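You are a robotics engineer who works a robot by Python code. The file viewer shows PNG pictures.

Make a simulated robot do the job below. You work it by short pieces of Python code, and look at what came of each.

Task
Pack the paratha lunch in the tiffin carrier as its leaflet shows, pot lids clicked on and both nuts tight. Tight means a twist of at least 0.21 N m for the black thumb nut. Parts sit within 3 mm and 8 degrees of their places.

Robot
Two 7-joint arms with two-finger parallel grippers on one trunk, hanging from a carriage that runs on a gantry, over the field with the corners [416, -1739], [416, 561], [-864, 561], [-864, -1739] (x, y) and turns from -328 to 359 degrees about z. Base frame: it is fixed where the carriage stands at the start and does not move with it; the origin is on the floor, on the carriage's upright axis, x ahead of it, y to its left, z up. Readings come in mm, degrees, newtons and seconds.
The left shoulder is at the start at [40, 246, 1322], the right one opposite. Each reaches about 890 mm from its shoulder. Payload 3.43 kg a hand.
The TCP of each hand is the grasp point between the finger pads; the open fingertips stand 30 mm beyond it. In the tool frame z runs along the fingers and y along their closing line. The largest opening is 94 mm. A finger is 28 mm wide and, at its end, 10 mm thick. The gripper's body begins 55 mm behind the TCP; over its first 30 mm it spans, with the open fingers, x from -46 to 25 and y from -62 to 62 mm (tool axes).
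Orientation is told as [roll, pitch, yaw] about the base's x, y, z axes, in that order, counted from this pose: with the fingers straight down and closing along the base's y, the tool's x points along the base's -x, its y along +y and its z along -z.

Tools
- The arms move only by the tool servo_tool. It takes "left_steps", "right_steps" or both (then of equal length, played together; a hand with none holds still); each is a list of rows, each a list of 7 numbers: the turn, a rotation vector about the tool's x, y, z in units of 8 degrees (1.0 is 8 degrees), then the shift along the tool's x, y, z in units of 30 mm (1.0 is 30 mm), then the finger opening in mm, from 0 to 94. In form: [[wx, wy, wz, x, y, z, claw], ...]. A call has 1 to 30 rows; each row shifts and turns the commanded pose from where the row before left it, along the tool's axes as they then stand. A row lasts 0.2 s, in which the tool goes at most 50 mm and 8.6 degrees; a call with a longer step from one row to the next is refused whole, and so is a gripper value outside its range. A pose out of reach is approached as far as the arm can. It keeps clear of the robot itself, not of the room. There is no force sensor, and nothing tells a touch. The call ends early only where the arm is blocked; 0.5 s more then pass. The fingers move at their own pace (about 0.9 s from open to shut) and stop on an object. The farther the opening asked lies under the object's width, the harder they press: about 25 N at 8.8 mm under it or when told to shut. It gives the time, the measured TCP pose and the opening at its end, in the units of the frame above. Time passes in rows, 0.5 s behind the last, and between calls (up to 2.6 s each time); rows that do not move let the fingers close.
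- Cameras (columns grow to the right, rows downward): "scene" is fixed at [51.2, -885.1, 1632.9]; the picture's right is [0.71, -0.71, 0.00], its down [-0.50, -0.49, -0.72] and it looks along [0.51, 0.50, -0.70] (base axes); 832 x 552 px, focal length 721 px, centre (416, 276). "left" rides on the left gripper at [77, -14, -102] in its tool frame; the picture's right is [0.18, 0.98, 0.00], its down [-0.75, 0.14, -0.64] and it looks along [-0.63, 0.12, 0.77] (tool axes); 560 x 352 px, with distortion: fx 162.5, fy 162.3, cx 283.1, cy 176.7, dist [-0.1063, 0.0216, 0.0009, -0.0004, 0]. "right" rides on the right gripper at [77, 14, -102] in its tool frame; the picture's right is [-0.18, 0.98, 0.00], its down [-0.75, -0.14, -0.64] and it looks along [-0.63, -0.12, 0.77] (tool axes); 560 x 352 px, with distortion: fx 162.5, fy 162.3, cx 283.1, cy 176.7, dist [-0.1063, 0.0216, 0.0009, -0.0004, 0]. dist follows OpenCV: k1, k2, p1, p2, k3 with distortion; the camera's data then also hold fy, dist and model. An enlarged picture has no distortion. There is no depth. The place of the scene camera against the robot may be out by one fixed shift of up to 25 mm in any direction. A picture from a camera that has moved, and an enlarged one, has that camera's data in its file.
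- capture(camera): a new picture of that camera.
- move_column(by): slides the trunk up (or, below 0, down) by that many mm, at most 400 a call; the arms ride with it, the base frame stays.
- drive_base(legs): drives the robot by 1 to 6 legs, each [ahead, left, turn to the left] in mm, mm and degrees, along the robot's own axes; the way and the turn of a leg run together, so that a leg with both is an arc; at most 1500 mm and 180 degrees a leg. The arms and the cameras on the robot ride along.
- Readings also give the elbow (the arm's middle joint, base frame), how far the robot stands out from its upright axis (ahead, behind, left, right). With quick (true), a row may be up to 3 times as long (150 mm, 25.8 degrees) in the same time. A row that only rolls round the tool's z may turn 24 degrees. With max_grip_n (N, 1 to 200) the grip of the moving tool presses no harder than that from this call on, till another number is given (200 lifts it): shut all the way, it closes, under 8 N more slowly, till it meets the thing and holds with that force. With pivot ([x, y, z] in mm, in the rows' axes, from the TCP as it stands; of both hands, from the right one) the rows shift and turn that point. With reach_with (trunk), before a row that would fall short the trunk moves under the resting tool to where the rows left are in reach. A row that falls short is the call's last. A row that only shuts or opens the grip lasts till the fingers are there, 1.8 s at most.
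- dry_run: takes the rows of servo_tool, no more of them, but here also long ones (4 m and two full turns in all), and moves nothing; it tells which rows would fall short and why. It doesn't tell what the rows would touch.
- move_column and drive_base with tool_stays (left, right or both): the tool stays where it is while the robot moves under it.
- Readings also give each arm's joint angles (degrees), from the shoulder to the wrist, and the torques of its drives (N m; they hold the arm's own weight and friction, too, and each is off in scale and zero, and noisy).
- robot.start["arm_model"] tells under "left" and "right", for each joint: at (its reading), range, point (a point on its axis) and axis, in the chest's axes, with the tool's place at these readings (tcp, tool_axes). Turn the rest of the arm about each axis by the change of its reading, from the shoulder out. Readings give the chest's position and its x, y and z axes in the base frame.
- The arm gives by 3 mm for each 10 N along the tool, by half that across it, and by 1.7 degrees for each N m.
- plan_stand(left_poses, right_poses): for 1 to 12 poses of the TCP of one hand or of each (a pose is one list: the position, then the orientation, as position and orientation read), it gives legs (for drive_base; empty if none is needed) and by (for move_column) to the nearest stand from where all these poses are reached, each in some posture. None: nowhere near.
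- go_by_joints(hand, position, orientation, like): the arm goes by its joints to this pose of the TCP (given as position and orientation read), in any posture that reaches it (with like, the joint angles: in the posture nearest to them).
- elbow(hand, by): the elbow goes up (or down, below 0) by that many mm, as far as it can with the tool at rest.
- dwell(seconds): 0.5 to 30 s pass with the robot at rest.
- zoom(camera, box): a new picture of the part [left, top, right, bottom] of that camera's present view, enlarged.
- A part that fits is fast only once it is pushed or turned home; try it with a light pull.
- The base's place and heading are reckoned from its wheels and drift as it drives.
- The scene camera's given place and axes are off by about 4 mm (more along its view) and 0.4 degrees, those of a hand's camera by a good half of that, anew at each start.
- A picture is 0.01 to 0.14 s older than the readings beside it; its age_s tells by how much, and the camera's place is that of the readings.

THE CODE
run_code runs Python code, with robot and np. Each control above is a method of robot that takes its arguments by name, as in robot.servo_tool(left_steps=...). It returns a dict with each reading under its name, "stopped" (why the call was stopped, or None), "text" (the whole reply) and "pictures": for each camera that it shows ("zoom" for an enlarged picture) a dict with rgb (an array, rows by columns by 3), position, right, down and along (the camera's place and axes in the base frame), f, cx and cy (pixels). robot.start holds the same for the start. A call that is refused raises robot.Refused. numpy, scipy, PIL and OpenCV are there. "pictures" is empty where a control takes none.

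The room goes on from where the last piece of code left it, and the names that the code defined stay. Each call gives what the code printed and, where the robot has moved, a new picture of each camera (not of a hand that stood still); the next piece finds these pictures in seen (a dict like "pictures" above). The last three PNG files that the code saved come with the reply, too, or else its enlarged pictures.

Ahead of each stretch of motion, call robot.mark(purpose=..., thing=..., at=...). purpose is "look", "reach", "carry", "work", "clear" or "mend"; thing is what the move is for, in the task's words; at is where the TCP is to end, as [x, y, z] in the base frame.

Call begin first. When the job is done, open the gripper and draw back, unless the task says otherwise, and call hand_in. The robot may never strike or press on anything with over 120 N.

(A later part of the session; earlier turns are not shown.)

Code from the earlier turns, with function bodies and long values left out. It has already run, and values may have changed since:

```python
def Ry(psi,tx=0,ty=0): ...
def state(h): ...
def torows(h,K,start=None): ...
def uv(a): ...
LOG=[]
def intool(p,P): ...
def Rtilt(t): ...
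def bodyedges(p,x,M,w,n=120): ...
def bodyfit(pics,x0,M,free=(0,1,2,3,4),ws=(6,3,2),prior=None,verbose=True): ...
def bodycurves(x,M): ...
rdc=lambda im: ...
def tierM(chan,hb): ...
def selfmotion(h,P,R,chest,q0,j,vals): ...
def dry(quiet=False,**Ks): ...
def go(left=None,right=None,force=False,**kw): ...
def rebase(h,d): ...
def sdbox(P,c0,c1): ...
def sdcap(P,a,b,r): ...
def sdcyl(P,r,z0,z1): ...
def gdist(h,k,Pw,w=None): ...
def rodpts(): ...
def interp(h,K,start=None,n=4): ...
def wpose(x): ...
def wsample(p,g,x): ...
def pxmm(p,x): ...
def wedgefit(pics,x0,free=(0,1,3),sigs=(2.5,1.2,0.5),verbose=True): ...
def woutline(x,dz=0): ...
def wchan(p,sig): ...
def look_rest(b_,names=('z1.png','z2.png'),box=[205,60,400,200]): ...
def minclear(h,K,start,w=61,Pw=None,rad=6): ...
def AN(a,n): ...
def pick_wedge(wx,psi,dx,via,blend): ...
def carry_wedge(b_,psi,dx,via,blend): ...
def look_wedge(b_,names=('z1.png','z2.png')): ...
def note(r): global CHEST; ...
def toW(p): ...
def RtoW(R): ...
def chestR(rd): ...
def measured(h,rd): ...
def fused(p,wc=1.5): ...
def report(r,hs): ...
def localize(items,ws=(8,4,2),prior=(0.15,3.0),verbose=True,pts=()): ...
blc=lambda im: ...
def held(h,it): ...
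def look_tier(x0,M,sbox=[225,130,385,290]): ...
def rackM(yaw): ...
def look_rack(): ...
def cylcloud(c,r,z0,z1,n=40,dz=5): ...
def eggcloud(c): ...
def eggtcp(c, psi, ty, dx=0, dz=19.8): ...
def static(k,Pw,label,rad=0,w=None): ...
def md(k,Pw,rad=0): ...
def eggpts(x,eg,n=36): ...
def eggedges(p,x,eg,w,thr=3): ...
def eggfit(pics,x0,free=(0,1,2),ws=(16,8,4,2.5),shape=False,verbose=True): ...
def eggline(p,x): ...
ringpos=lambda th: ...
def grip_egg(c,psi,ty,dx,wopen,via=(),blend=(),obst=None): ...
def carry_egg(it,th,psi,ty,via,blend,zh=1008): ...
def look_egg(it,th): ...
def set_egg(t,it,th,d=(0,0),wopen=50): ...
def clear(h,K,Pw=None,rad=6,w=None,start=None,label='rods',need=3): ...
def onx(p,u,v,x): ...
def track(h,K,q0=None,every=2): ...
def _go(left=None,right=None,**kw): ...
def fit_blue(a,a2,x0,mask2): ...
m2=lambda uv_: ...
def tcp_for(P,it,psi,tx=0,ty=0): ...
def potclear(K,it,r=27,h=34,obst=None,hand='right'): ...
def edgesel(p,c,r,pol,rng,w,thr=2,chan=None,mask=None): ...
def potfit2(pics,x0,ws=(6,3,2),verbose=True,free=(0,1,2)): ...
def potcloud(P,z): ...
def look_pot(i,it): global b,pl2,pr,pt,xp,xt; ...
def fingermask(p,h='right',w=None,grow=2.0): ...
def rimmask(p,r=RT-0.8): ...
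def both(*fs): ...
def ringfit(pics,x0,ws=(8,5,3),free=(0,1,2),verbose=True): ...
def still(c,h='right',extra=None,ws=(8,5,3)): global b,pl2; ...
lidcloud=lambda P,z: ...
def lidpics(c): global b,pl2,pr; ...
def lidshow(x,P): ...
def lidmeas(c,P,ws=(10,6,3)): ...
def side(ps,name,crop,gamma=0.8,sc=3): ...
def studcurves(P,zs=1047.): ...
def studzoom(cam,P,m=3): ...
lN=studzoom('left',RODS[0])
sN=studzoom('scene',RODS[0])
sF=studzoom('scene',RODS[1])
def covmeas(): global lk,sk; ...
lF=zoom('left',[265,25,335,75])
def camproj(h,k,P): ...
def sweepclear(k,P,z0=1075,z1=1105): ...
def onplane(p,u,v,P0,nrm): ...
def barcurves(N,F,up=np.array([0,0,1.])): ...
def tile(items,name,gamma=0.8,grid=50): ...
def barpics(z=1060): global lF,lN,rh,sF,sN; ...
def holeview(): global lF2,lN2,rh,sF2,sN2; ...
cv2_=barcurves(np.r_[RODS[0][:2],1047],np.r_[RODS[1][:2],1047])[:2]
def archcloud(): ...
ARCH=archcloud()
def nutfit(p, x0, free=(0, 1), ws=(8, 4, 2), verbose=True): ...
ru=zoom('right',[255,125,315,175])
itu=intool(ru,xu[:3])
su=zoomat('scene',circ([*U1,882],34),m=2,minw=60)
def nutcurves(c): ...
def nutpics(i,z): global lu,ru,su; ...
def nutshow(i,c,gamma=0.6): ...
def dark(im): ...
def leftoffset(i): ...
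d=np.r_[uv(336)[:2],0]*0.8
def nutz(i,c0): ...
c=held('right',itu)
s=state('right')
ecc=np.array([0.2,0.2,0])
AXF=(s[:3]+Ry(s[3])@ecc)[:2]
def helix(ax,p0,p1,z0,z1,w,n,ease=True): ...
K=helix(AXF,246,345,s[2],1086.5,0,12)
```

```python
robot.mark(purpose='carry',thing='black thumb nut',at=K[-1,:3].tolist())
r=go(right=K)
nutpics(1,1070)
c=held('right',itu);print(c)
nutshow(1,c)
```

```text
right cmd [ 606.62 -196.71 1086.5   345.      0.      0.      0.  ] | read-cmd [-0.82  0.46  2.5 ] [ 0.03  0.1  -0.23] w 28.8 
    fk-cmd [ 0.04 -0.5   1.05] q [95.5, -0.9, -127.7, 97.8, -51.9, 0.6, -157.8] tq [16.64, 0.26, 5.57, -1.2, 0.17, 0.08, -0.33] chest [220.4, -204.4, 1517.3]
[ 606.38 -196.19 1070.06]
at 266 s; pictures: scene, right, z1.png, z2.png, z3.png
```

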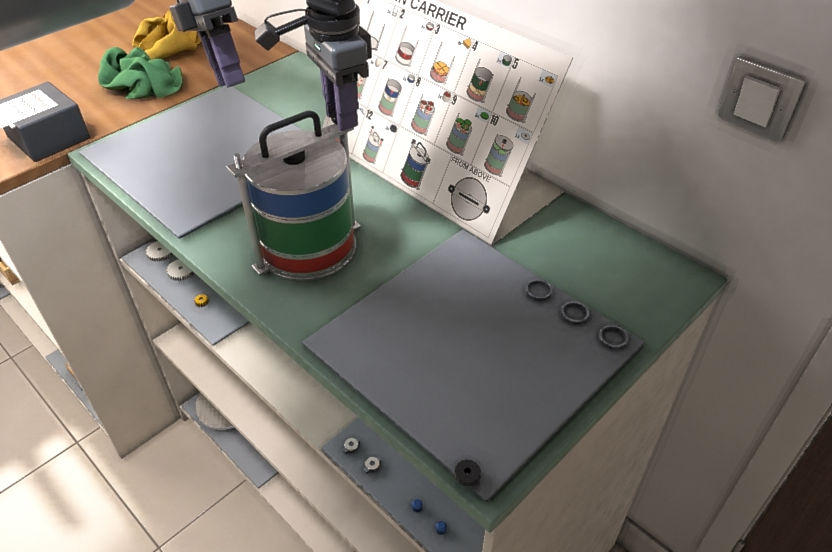

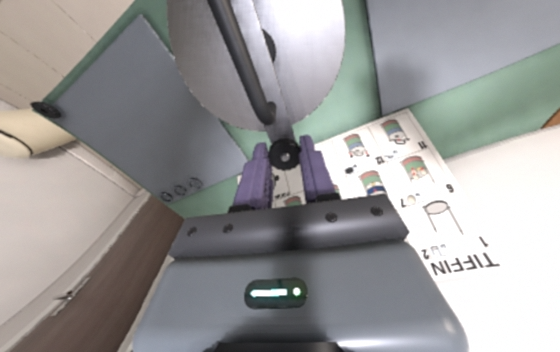

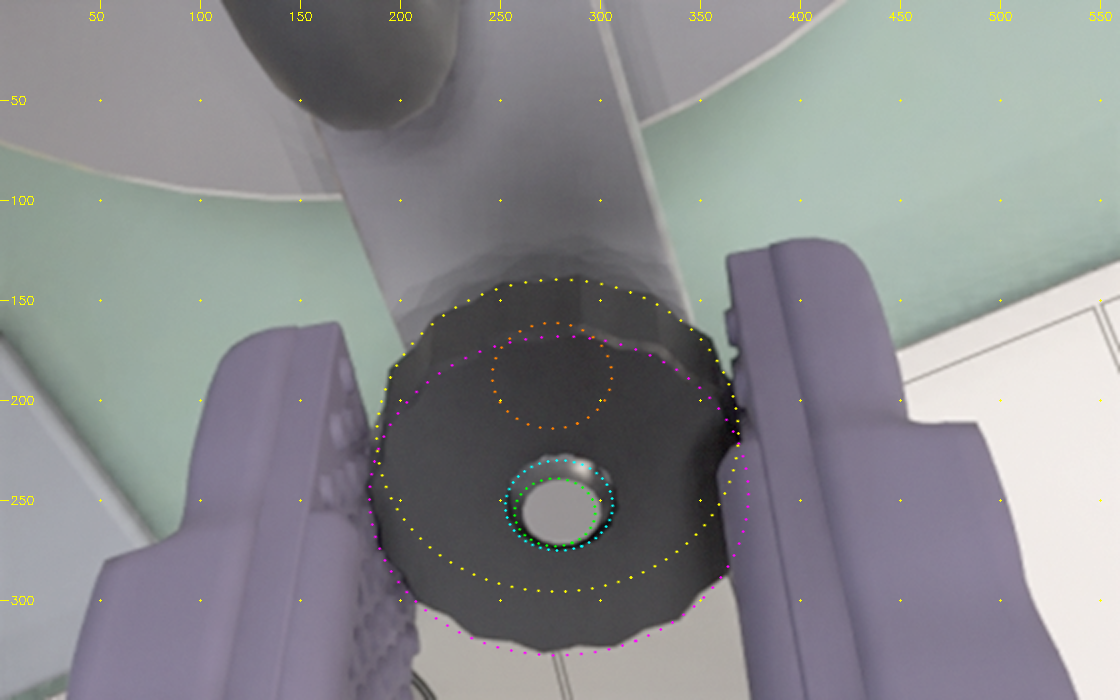

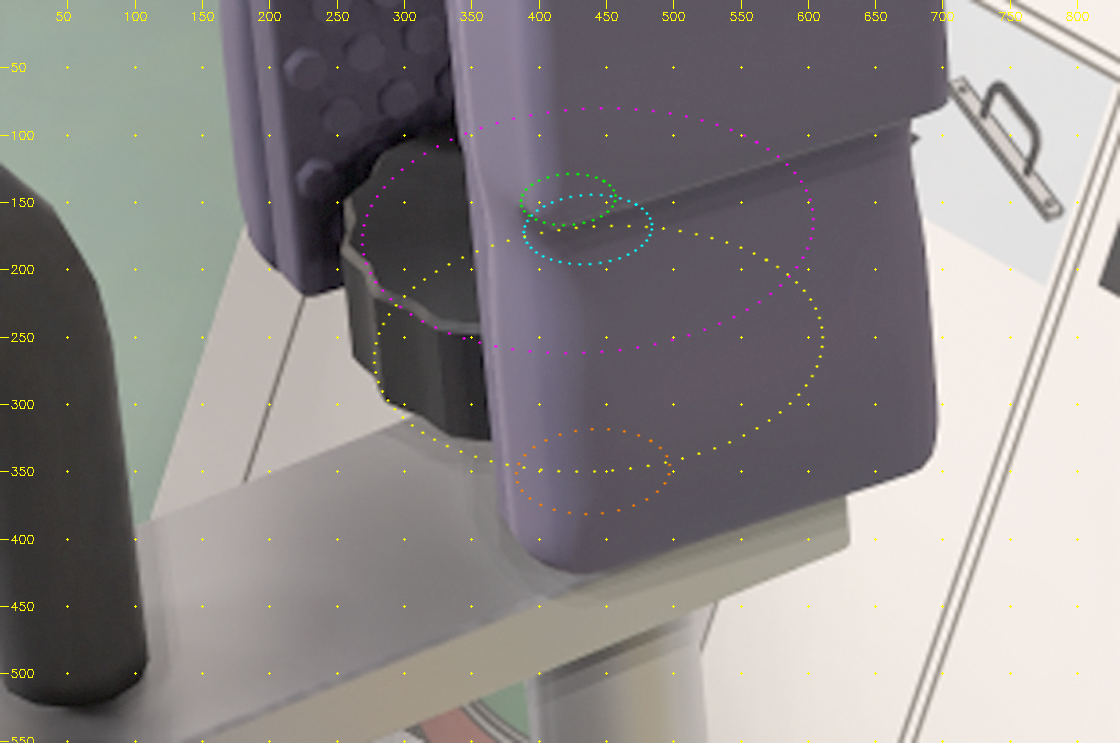

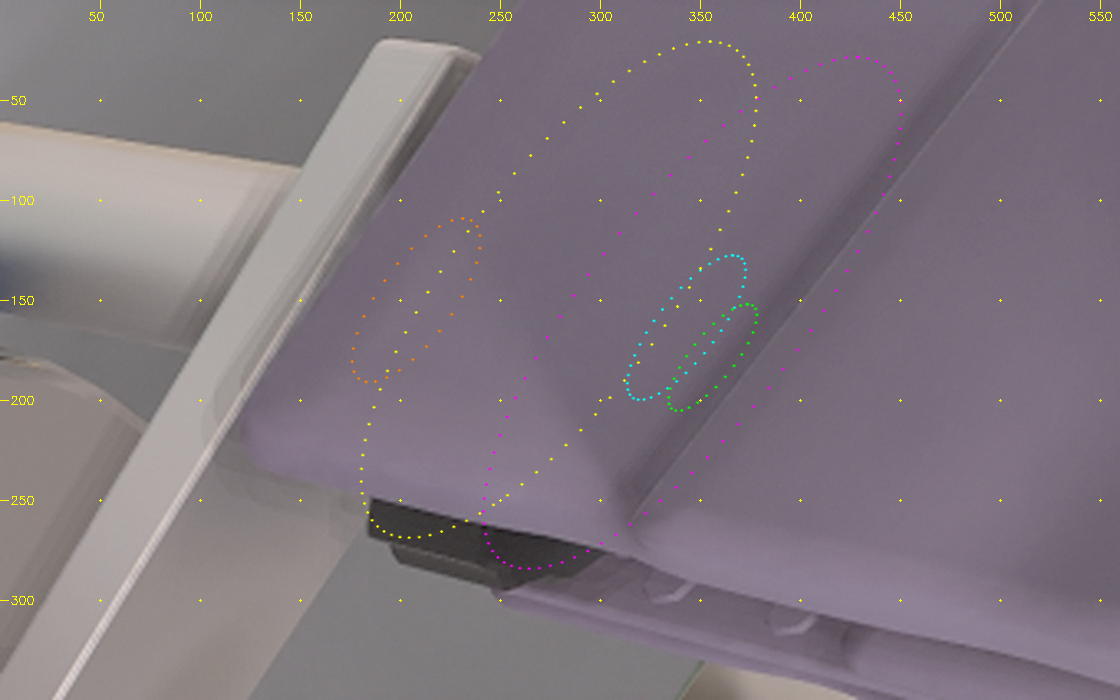

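```python
prev=None
for i,(rd,st) in enumerate(LOG):
    if 'right_joint torques' not in rd: continue
    q=np.array(rd['right_joint angles']);t=rd['right_joint torques']
    if prev is not None and np.abs(q-prev).max()>0.25:
        print(i,rd.get('time'),'dq7 %.1f'%(q[6]-prev[6]),'q7',q[6],'t5-7',t[4:],'w',rd['right_width'],'z %.0f'%st['right'][2])
    prev=q
print([robot.capture(camera='right').get('right_joint torques') for _ in range(3)])
```

```text
8 None dq7 1.9 q7 89.5 t5-7 [-0.12, 0.05, 0.02] w 60.6 z 909
9 None dq7 16.3 q7 105.8 t5-7 [0.02, -0.03, 0.09] w 60.6 z 940
11 None dq7 -3.2 q7 102.6 t5-7 [-0.12, 0.04, -0.03] w 60.1 z 909
12 None dq7 -81.0 q7 21.6 t5-7 [0.04, 0.02, 0.03] w 60.1 z 940
14 None dq7 -52.8 q7 -31.2 t5-7 [-0.15, 0.03, 0.04] w 60.5 z 909
15 None dq7 -31.4 q7 -62.6 t5-7 [-0.01, -0.03, 0.02] w 60.5 z 940
17 None dq7 -2.5 q7 -65.2 t5-7 [-0.08, 0.01, -0.04] w 60.1 z 909
18 None dq7 86.3 q7 21.1 t5-7 [-0.09, -0.05, -0.07] w 60.1 z 940
19 None dq7 0.0 q7 21.1 t5-7 [-0.09, 0.11, -0.07] w 68.1 z 940
20 None dq7 -38.7 q7 -17.6 t5-7 [-0.17, -0.1, -0.05] w 32.1 z 1000
21 None dq7 57.5 q7 39.9 t5-7 [-0.05, -0.03, -0.03] w 30.3 z 1000
24 None dq7 -0.1 q7 39.8 t5-7 [-0.02, 0.05, 0.05] w 30.3 z 1000
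27 None dq7 0.1 q7 39.9 t5-7 [-0.16, 0.04, -0.01] w 30.3 z 1000
28 None dq7 -2.0 q7 37.9 t5-7 [-0.1, 0.04, 0.08] w 11.7 z 931
29 None dq7 85.7 q7 123.6 t5-7 [-0.02, 0.01, 0.07] w 11.7 z 1043
30 None dq7 -3.1 q7 120.5 t5-7 [0.12, -0.3, -0.11] w 11.7 z 969
31 None dq7 0.0 q7 120.5 t5-7 [-0.02, -0.03, 0.04] w 25.8 z 970
32 None dq7 -74.4 q7 46.1 t5-7 [0.12, 0.11, 0.01] w 62.0 z 962
33 None dq7 -1.9 q7 44.2 t5-7 [0.11, 0.13, 0.0] w 41.7 z 905
34 None dq7 76.1 q7 120.3 t5-7 [0.24, -0.11, -0.05] w 41.7 z 1028
35 None dq7 -4.4 q7 115.9 t5-7 [0.23, 0.02, -0.04] w 49.7 z 954
36 None dq7 -122.2 q7 -6.3 t5-7 [-0.04, -0.1, -0.01] w 42.7 z 913
37 None dq7 67.9 q7 61.6 t5-7 [-0.32, 0.03, 0.03] w 42.7 z 1028
38 None dq7 -2.8 q7 58.8 t5-7 [-0.28, 0.03, 0.01] w 50.1 z 955
39 None dq7 -115.6 q7 -56.8 t5-7 [-0.34, 0.2, 0.0] w 42.7 z 913
40 None dq7 52.6 q7 -4.2 t5-7 [-0.03, 0.24, -0.08] w 42.7 z 1028
41 None dq7 -3.9 q7 -8.1 t5-7 [-0.11, 0.11, 0.07] w 49.5 z 954
42 None dq7 -78.4 q7 -86.5 t5-7 [0.79, -0.32, 0.21] w 67.7 z 975
43 None dq7 0.2 q7 -86.3 t5-7 [0.65, -0.4, 0.23] w 67.7 z 975
44 None dq7 -56.8 q7 -143.1 t5-7 [0.04, -0.07, 0.04] w 67.7 z 970
45 None dq7 -0.5 q7 -143.6 t5-7 [-0.05, 0.05, 0.02] w 67.7 z 970
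50 None dq7 -0.6 q7 -144.2 t5-7 [-0.13, 0.06, -0.03] w 67.7 z 911
52 None dq7 87.9 q7 -56.3 t5-7 [-0.09, -0.01, 0.05] w 53.6 z 1033
53 None dq7 -0.6 q7 -56.9 t5-7 [0.1, -0.05, 0.0] w 53.6 z 1026
56 None dq7 77.3 q7 20.3 t5-7 [-0.05, -0.06, -0.03] w 67.9 z 919
58 None dq7 38.2 q7 58.5 t5-7 [-0.02, 0.05, -0.07] w 53.0 z 1033
59 None dq7 -0.3 q7 58.2 t5-7 [-0.03, 0.01, 0.03] w 53.0 z 1027
61 None dq7 -110.2 q7 -52.0 t5-7 [-0.1, 0.07, 0.06] w 67.8 z 919
62 None dq7 -0.5 q7 -52.5 t5-7 [-0.15, -0.01, 0.07] w 53.5 z 919
63 None dq7 61.6 q7 9.1 t5-7 [0.04, 0.02, -0.08] w 53.5 z 1033
64 None dq7 -0.4 q7 8.7 t5-7 [-0.07, 0.0, -0.03] w 53.5 z 1026
66 None dq7 -6.8 q7 1.9 t5-7 [-0.06, -0.02, -0.02] w 72.0 z 904
67 None dq7 -0.3 q7 1.6 t5-7 [-0.06, 0.12, -0.02] w 66.1 z 899
69 None dq7 57.0 q7 58.6 t5-7 [-0.03, -0.03, 0.02] w 59.2 z 1046
70 None dq7 -0.4 q7 58.2 t5-7 [-0.03, 0.0, -0.05] w 59.2 z 1042
71 None dq7 -0.4 q7 57.8 t5-7 [-0.12, -0.07, -0.02] w 59.2 z 1034
72 None dq7 -0.2 q7 57.6 t5-7 [0.28, -0.87, -0.05] w 59.1 z 1028
73 None dq7 0.3 q7 57.9 t5-7 [-0.15, 0.09, 0.0] w 59.3 z 1044
74 None dq7 -0.4 q7 57.5 t5-7 [-0.13, 0.02, 0.02] w 59.3 z 1034
75 None dq7 0.3 q7 57.8 t5-7 [-0.13, -0.02, 0.01] w 59.3 z 1034
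77 None dq7 -132.1 q7 -74.3 t5-7 [-0.01, -0.05, -0.07] w 71.9 z 904
78 None dq7 -0.5 q7 -74.8 t5-7 [-0.03, 0.04, 0.02] w 66.1 z 899
80 None dq7 84.2 q7 9.4 t5-7 [-0.06, -0.03, 0.02] w 58.9 z 1044
81 None dq7 -0.3 q7 9.1 t5-7 [0.0, -0.04, 0.04] w 58.9 z 1041
82 None dq7 -0.2 q7 8.9 t5-7 [-0.25, -0.05, 0.01] w 58.9 z 1034
83 None dq7 -0.3 q7 8.6 t5-7 [-0.47, -0.21, -0.02] w 59.3 z 1027
84 None dq7 0.6 q7 9.2 t5-7 [-0.07, 0.01, -0.06] w 59.1 z 1042
85 None dq7 -0.3 q7 8.9 t5-7 [0.01, 0.0, 0.0] w 59.1 z 1034
87 None dq7 23.2 q7 32.1 t5-7 [0.02, -0.03, 0.05] w 71.7 z 896
88 None dq7 -0.2 q7 31.9 t5-7 [-0.11, 0.01, -0.02] w 66.0 z 890
89 None dq7 0.3 q7 32.2 t5-7 [-0.03, 0.05, -0.04] w 58.7 z 890
90 None dq7 91.0 q7 123.2 t5-7 [-0.03, -0.02, -0.02] w 58.7 z 1045
91 None dq7 -0.4 q7 122.8 t5-7 [0.0, -0.02, 0.02] w 58.7 z 1042
92 None dq7 -0.2 q7 122.6 t5-7 [-0.19, -0.01, -0.11] w 58.7 z 1033
93 None dq7 0.0 q7 122.6 t5-7 [-0.04, -0.28, -0.11] w 59.0 z 1026
94 None dq7 0.3 q7 122.9 t5-7 [-0.17, 0.13, -0.05] w 58.6 z 1041
95 None dq7 0.0 q7 122.9 t5-7 [-0.05, -0.03, -0.01] w 58.6 z 1032
98 None dq7 -90.7 q7 32.2 t5-7 [-0.17, 0.12, 0.07] w 39.9 z 1085
101 None dq7 0.4 q7 32.5 t5-7 [-0.03, 0.03, 0.02] w 39.9 z 1085
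104 None dq7 18.7 q7 51.1 t5-7 [-0.14, 0.05, 0.0] w 36.5 z 931
106 None dq7 -24.7 q7 26.5 t5-7 [-0.06, -0.01, -0.04] w 8.9 z 1138
107 None dq7 -1.0 q7 25.5 t5-7 [-0.05, -0.01, -0.09] w 8.9 z 1125
108 None dq7 -0.5 q7 25.0 t5-7 [0.06, -0.22, 0.0] w 8.9 z 1106
110 None dq7 -0.4 q7 24.8 t5-7 [-0.01, 0.09, 0.01] w 8.9 z 1114
111 None dq7 0.2 q7 25.0 t5-7 [0.08, 0.17, 0.06] w 8.9 z 1111
112 None dq7 -0.5 q7 24.5 t5-7 [-0.07, -0.09, -0.06] w 8.9 z 1105
114 None dq7 -149.2 q7 -124.8 t5-7 [0.04, -0.04, 0.05] w 43.9 z 904
115 None dq7 -0.2 q7 -125.0 t5-7 [-0.14, 0.01, -0.04] w 38.4 z 901
116 None dq7 0.1 q7 -124.9 t5-7 [0.0, 0.06, 0.05] w 28.9 z 901
117 None dq7 59.9 q7 -65.0 t5-7 [-0.02, -0.06, 0.01] w 28.9 z 1107
118 None dq7 -0.2 q7 -65.2 t5-7 [-0.02, -0.05, 0.03] w 28.9 z 1103
119 None dq7 -0.4 q7 -65.6 t5-7 [0.0, -0.01, -0.02] w 28.9 z 1099
120 None dq7 -0.5 q7 -66.1 t5-7 [0.02, -0.05, -0.02] w 28.9 z 1094
121 None dq7 -91.7 q7 -157.8 t5-7 [0.17, 0.08, -0.33] w 28.8 z 1086
[None, None, None]
at 266 s; pictures: none, as the robot has not moved
```

```python
r=robot.dry_run(right_steps=[[0,0,0,0,0,0,0]]);print(r.keys())
r=robot.capture(camera='scene');print(r.keys())
am=robot.start['arm_model']['right'];print(am)
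barpics(1052)
tile([(sN,cv2_),(sF,cv2_),(lN,cv2_),(lF,cv2_)],'z1.png')
```

```text
dict_keys(['stopped', 'text', 'every row is in reach', 'pictures'])
dict_keys(['stopped', 'text', 'taken', 'pictures'])
{'at': [-4.4, 114.78, 13.52, 128.46, -80.34, 24.36, 134.49], 'range': [[-66.0, 170.0], [-23.0, 147.0], [-147.0, 147.0], [2.0, 144.0], [-84.0, 84.0], [-115.0, 115.0], [-172.0, 172.0]], 'point': [[40.0, -173.2, 0.0], [40.0, -246.2, 0.0], [43.3, -338.5, 42.5], [81.7, -550.7, 145.9], [314.5, -389.5, 115.6], [337.1, -412.5, 44.3], [337.1, -412.5, -10.7]], 'axis': [[0.0, -1.0, 0.0], [-0.997, 0.0, 0.0768], [0.0322, -0.9079, 0.4179], [-0.1652, 0.4076, 0.8981], [0.6383, -0.65, 0.4124], [0.7134, 0.7007, 0.0001], [0.0001, 0.0001, -1.0]], 'slides': [False, False, False, False, False, False, False], 'tcp': [337.1, -412.5, -145.7], 'tool_axes': [[-1.0, 0.0001, -0.0001], [0.0001, 1.0, 0.0001], [0.0001, 0.0001, -1.0]]}
at 266 s; pictures: scene, z1.png
```

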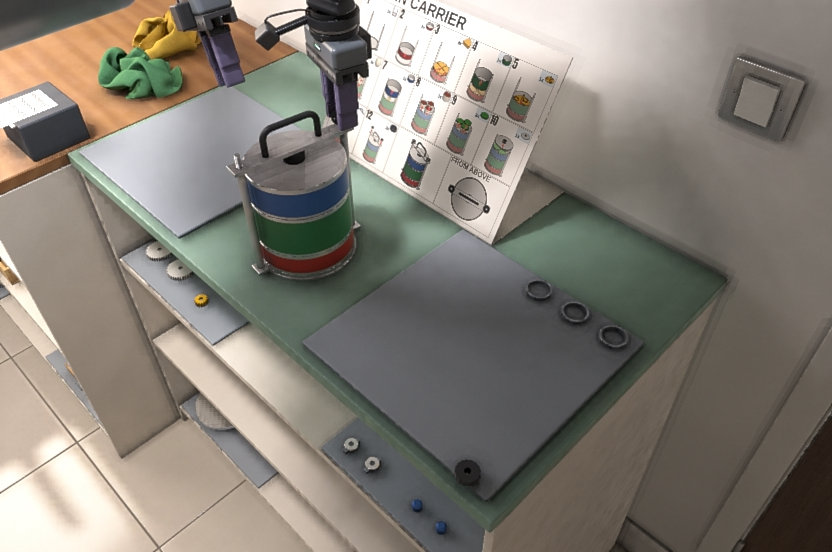

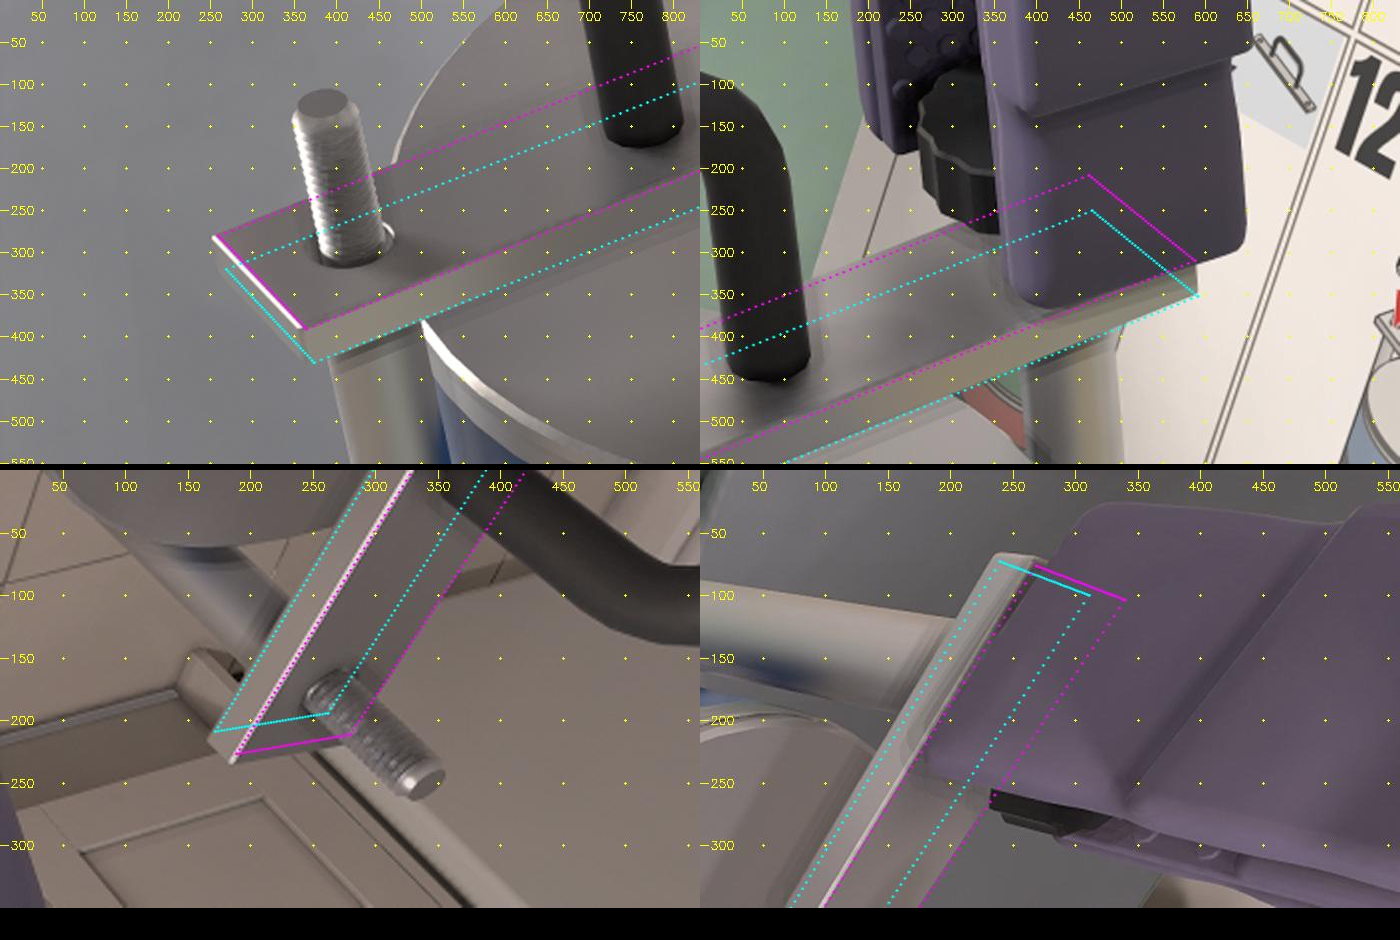

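```python
def hel(ax,ps_list,z_list,w=0):
    z_list=np.broadcast_to(z_list,len(ps_list))
    return np.array([np.r_[np.r_[ax,z]-Ry(ps)@ecc,ps,0,0,w] for ps,z in zip(ps_list,z_list)])
K=hel(AXF,[340,335,333],[1086.4,1086.3,1086.3])
robot.mark(purpose='work',thing='black thumb nut',at=[*AXF.tolist(),1082])
r=go(right=K)
nutpics(1,1070)
c=held('right',itu);print(c)
nutshow(1,c)
```

```text
right cmd [ 606.56 -196.73 1086.3   333.      0.      0.      0.  ] | read-cmd [-0.77  0.39  2.7 ] [ 0.09 -0.05 -0.03] w 28.4 
    fk-cmd [-0.2   0.16  1.58] q [94.1, 0.1, -125.8, 97.5, -54.0, -0.4, -147.2] tq [17.24, 1.21, 6.76, -1.32, -0.25, 0.0, 0.0] chest [220.3, -204.3, 1517.3]
[ 606.44 -196.18 1069.86]
at 267 s; pictures: scene, right, z1.png, z2.png, z3.png
```

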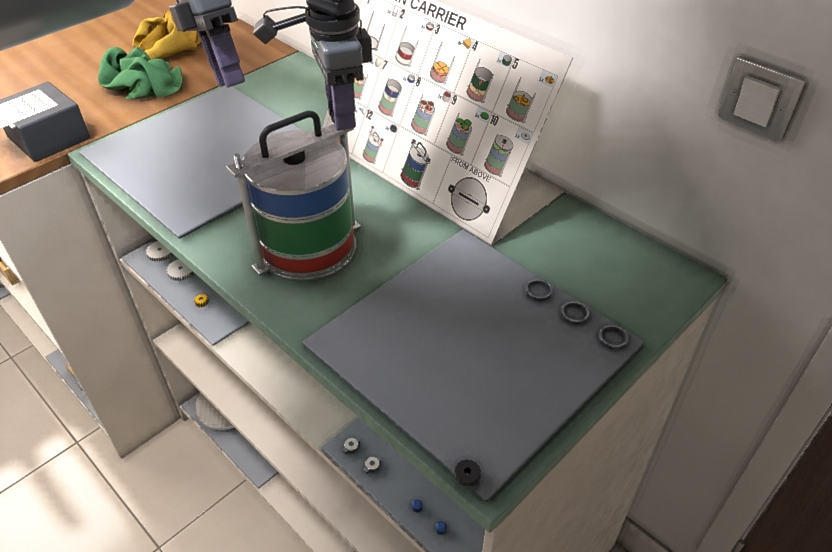

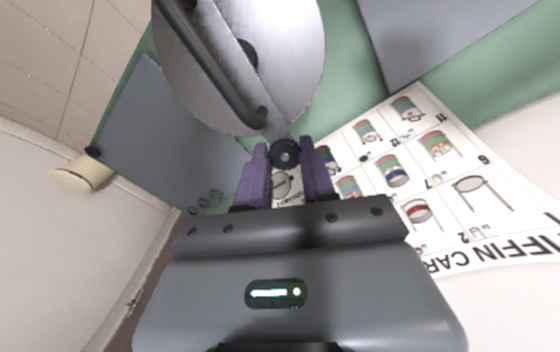

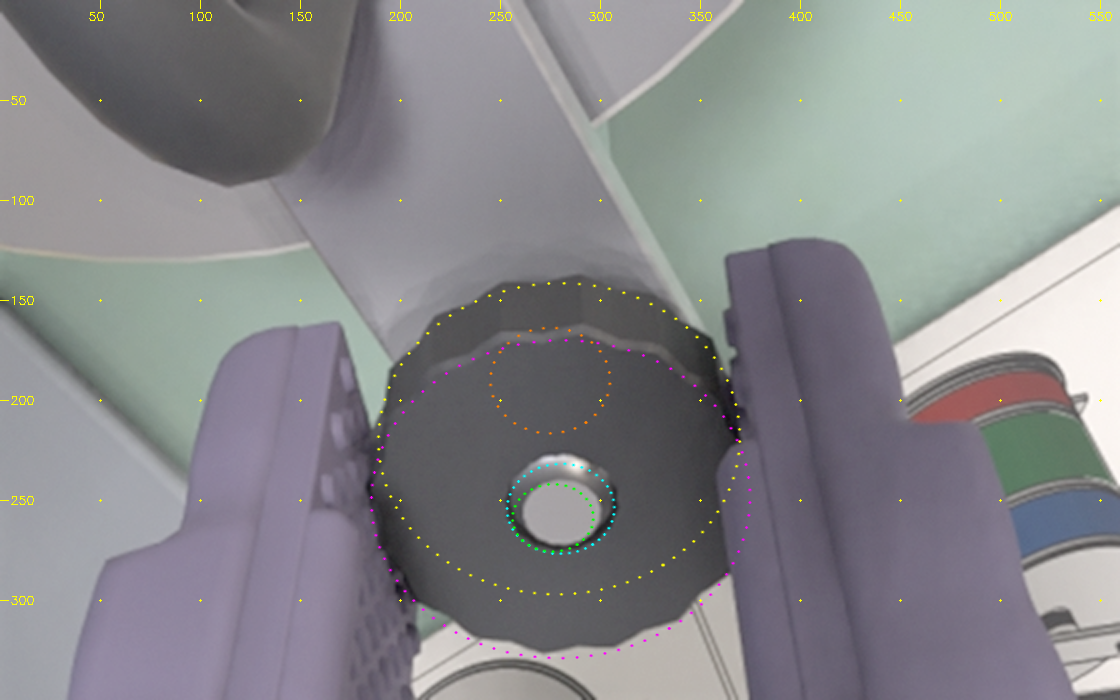

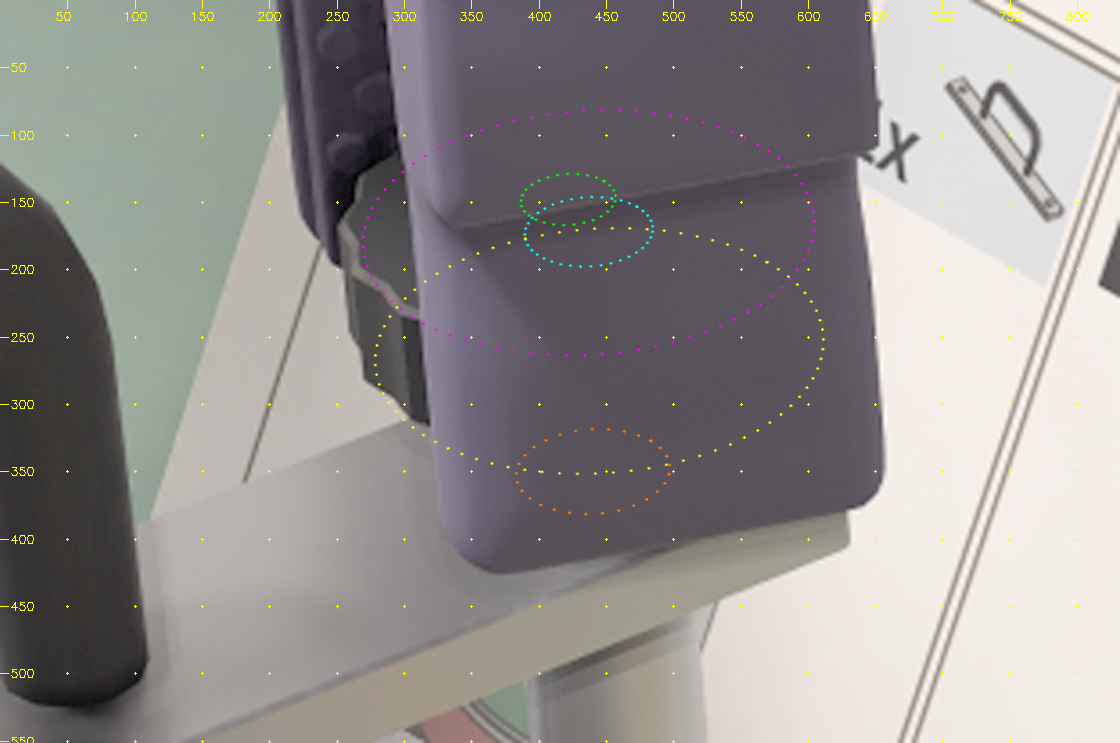

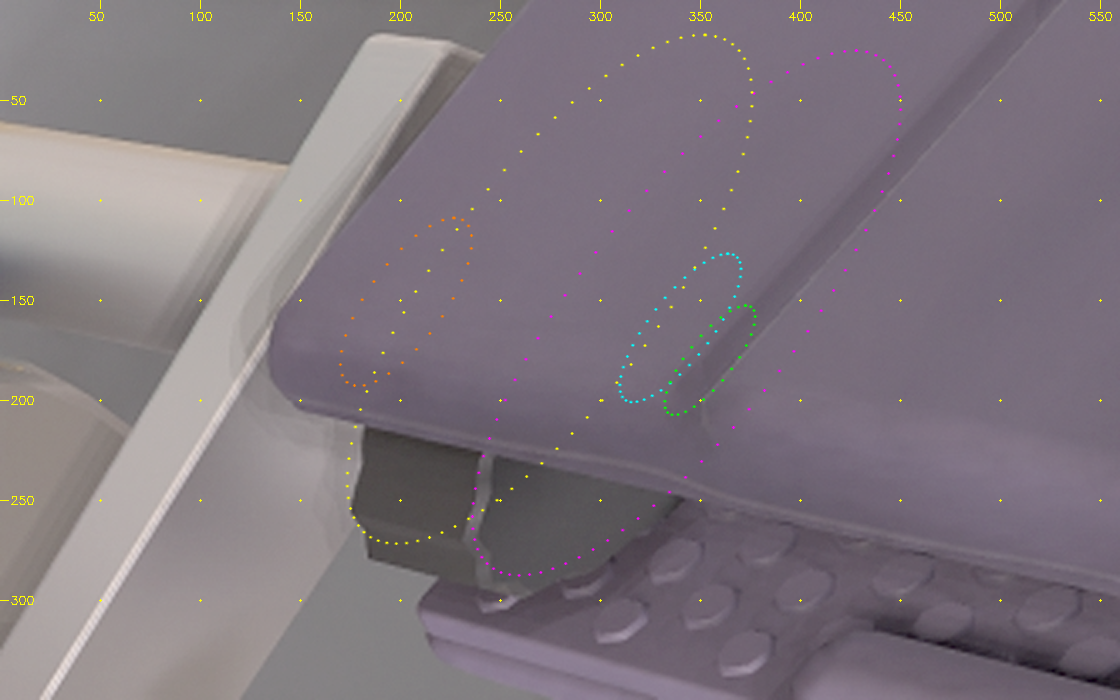

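```python
ru0=ru
ps=np.r_[np.linspace(333,249,12)[1:],246]
K=hel(AXF,ps,np.linspace(1086.3,1085.6,len(ps)))
r=go(right=K)
nutpics(1,1070)
c=held('right',itu);print(c)
nutshow(1,c)
```

```text
right cmd [ 606.21 -196.56 1085.6   246.      0.      0.      0.  ] | read-cmd [-0.82  0.22  3.  ] [-0.09  0.04 -0.03] w 28.4 
    fk-cmd [-0.19  1.36  1.18] q [84.2, 5.6, -112.9, 95.4, -67.2, -7.8, -66.8] tq [15.95, 0.14, 6.6, -1.32, 0.28, -0.37, 0.09] chest [220.9, -203.1, 1514.7]
[ 606.76 -196.41 1069.16]
at 270 s; pictures: scene, right, z1.png, z2.png, z3.png
```

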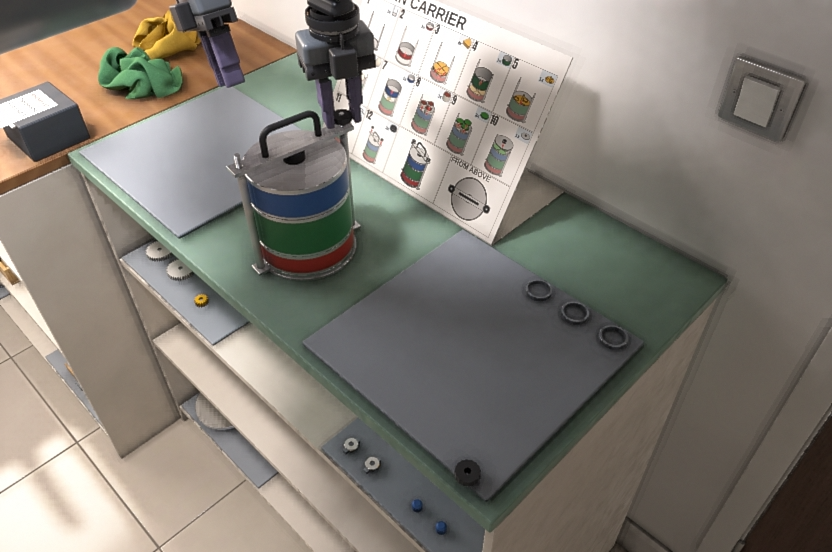

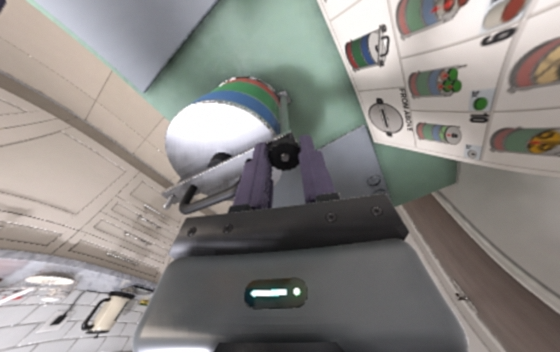

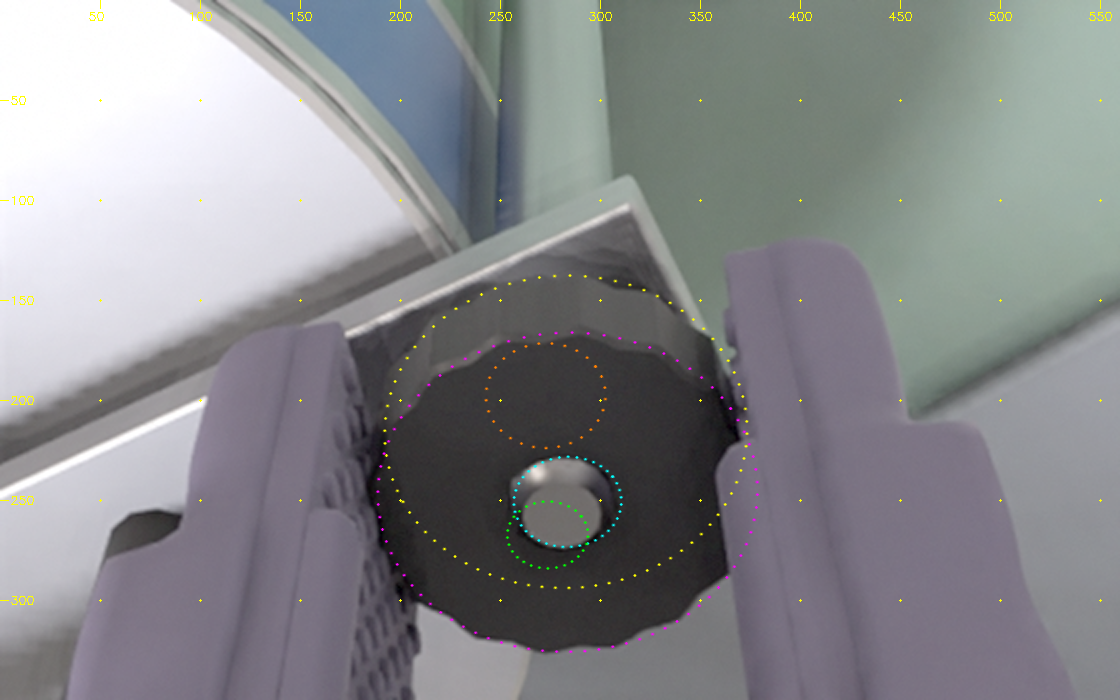

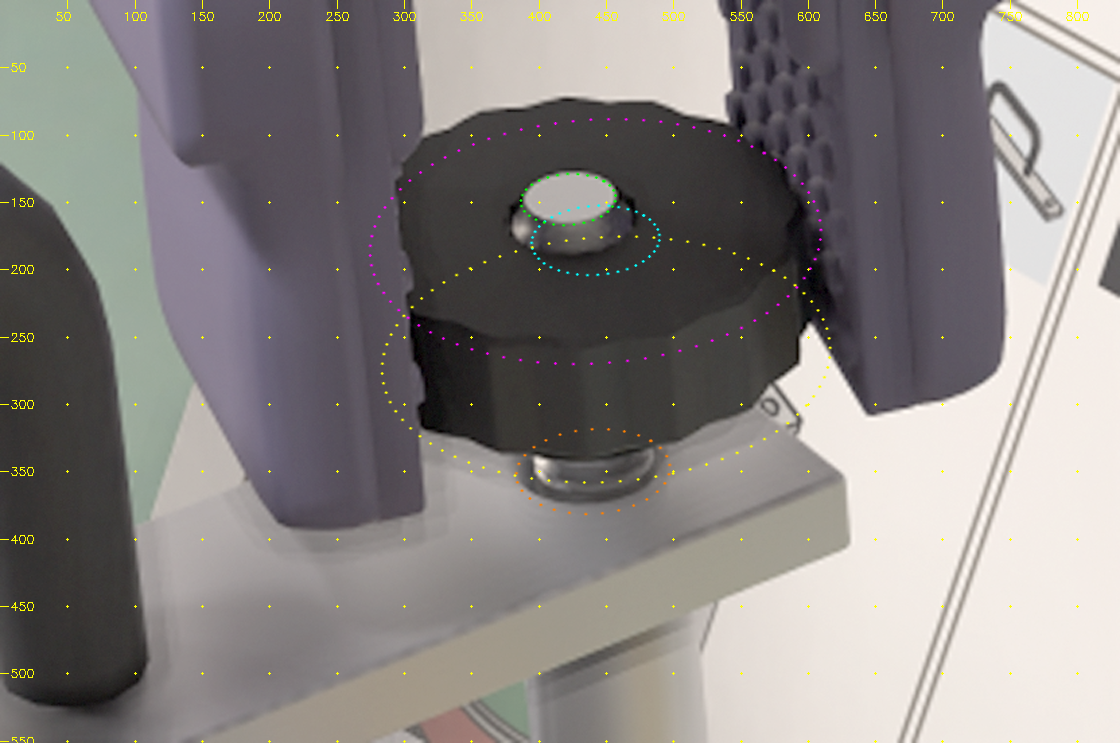

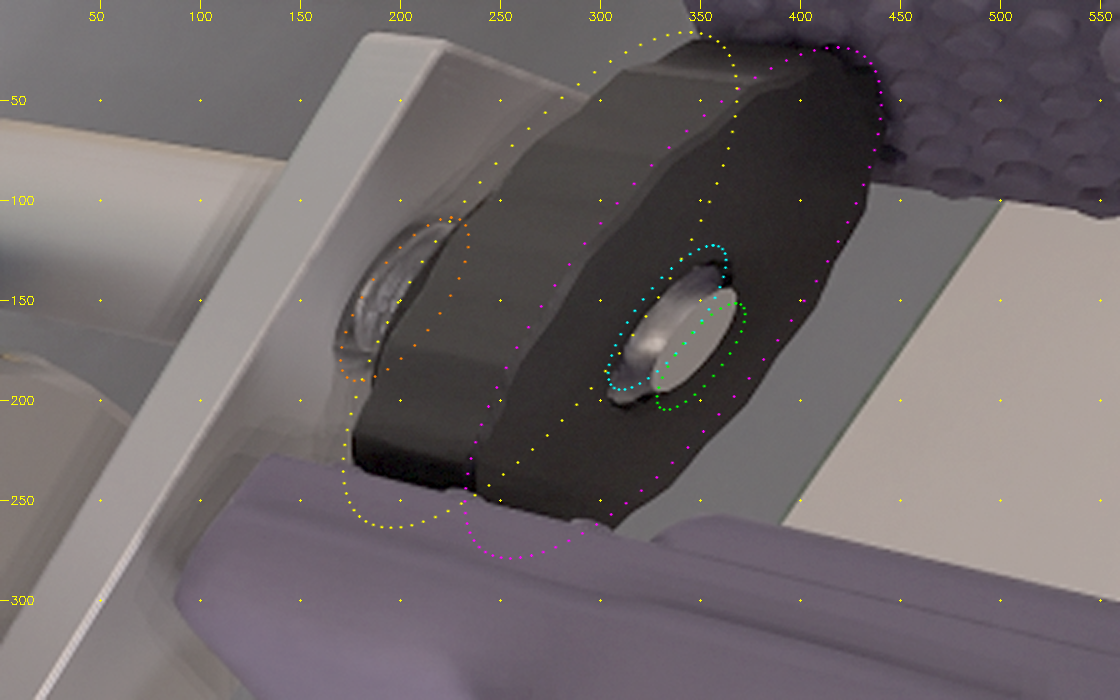

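```python
def roll(h,p1,w=None,vmax=22.5,ease=(0.5,0.45),start=None):
    s=state(h) if start is None else np.array(start,float);d=p1-s[3]
    n=int(np.ceil(max(0,abs(d)/vmax-sum(ease))-1e-9));wt=np.r_[ease[0],np.ones(n),ease[1]];t=np.cumsum(wt)/wt.sum()
    K=np.repeat(s[None],len(t),0);K[:,3]=s[3]+d*t
    if w is not None: K[:,6]=w
    return K
def tipoff(p,i):
    """protrusion of the stud from the scene picture: tip disc against the nut's hole"""
    return None
su0=su;ru1=ru;lu0=lu
K=roll('right',28.5);print(K[:,3]);print(np.round(torows('right',K),3))
robot.mark(purpose='work',thing='black thumb nut',at=K[-1,:3].tolist())
r=go(right=K)
nutpics(1,1070)
c=held('right',itu);print(c)
nutshow(1,c)
```

```text
[235.07 213.21 191.35 169.49 147.63 125.77 103.91  82.06  60.2   38.34  28.5 ]
[[0.   0.   1.37 0.   0.   0.   0.  ]
 [0.   0.   2.73 0.   0.   0.   0.  ]
 [0.   0.   2.73 0.   0.   0.   0.  ]
 [0.   0.   2.73 0.   0.   0.   0.  ]
 [0.   0.   2.73 0.   0.   0.   0.  ]
 [0.   0.   2.73 0.   0.   0.   0.  ]
 [0.   0.   2.73 0.   0.   0.   0.  ]
 [0.   0.   2.73 0.   0.   0.   0.  ]
 [0.   0.   2.73 0.   0.   0.   0.  ]
 [0.   0.   2.73 0.   0.   0.   0.  ]
 [0.   0.   1.23 0.   0.   0.   0.  ]]
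right cmd [ 606.21 -196.56 1085.6    28.5     0.      0.      0.  ] | read-cmd [-0.72  0.82  2.  ] [-0.04 -0.14 -0.13] w 28.4 
    fk-cmd [0.74 1.28 0.71] q [78.9, 7.5, -106.3, 94.2, -73.1, -12.4, 147.9] tq [16.22, -1.09, 6.74, 0.46, -0.06, -0.08, 0.09] chest [221.0, -203.0, 1514.7]
[ 605.68 -196.35 1069.16]
at 272 s; pictures: scene, right, z1.png, z2.png, z3.png
```

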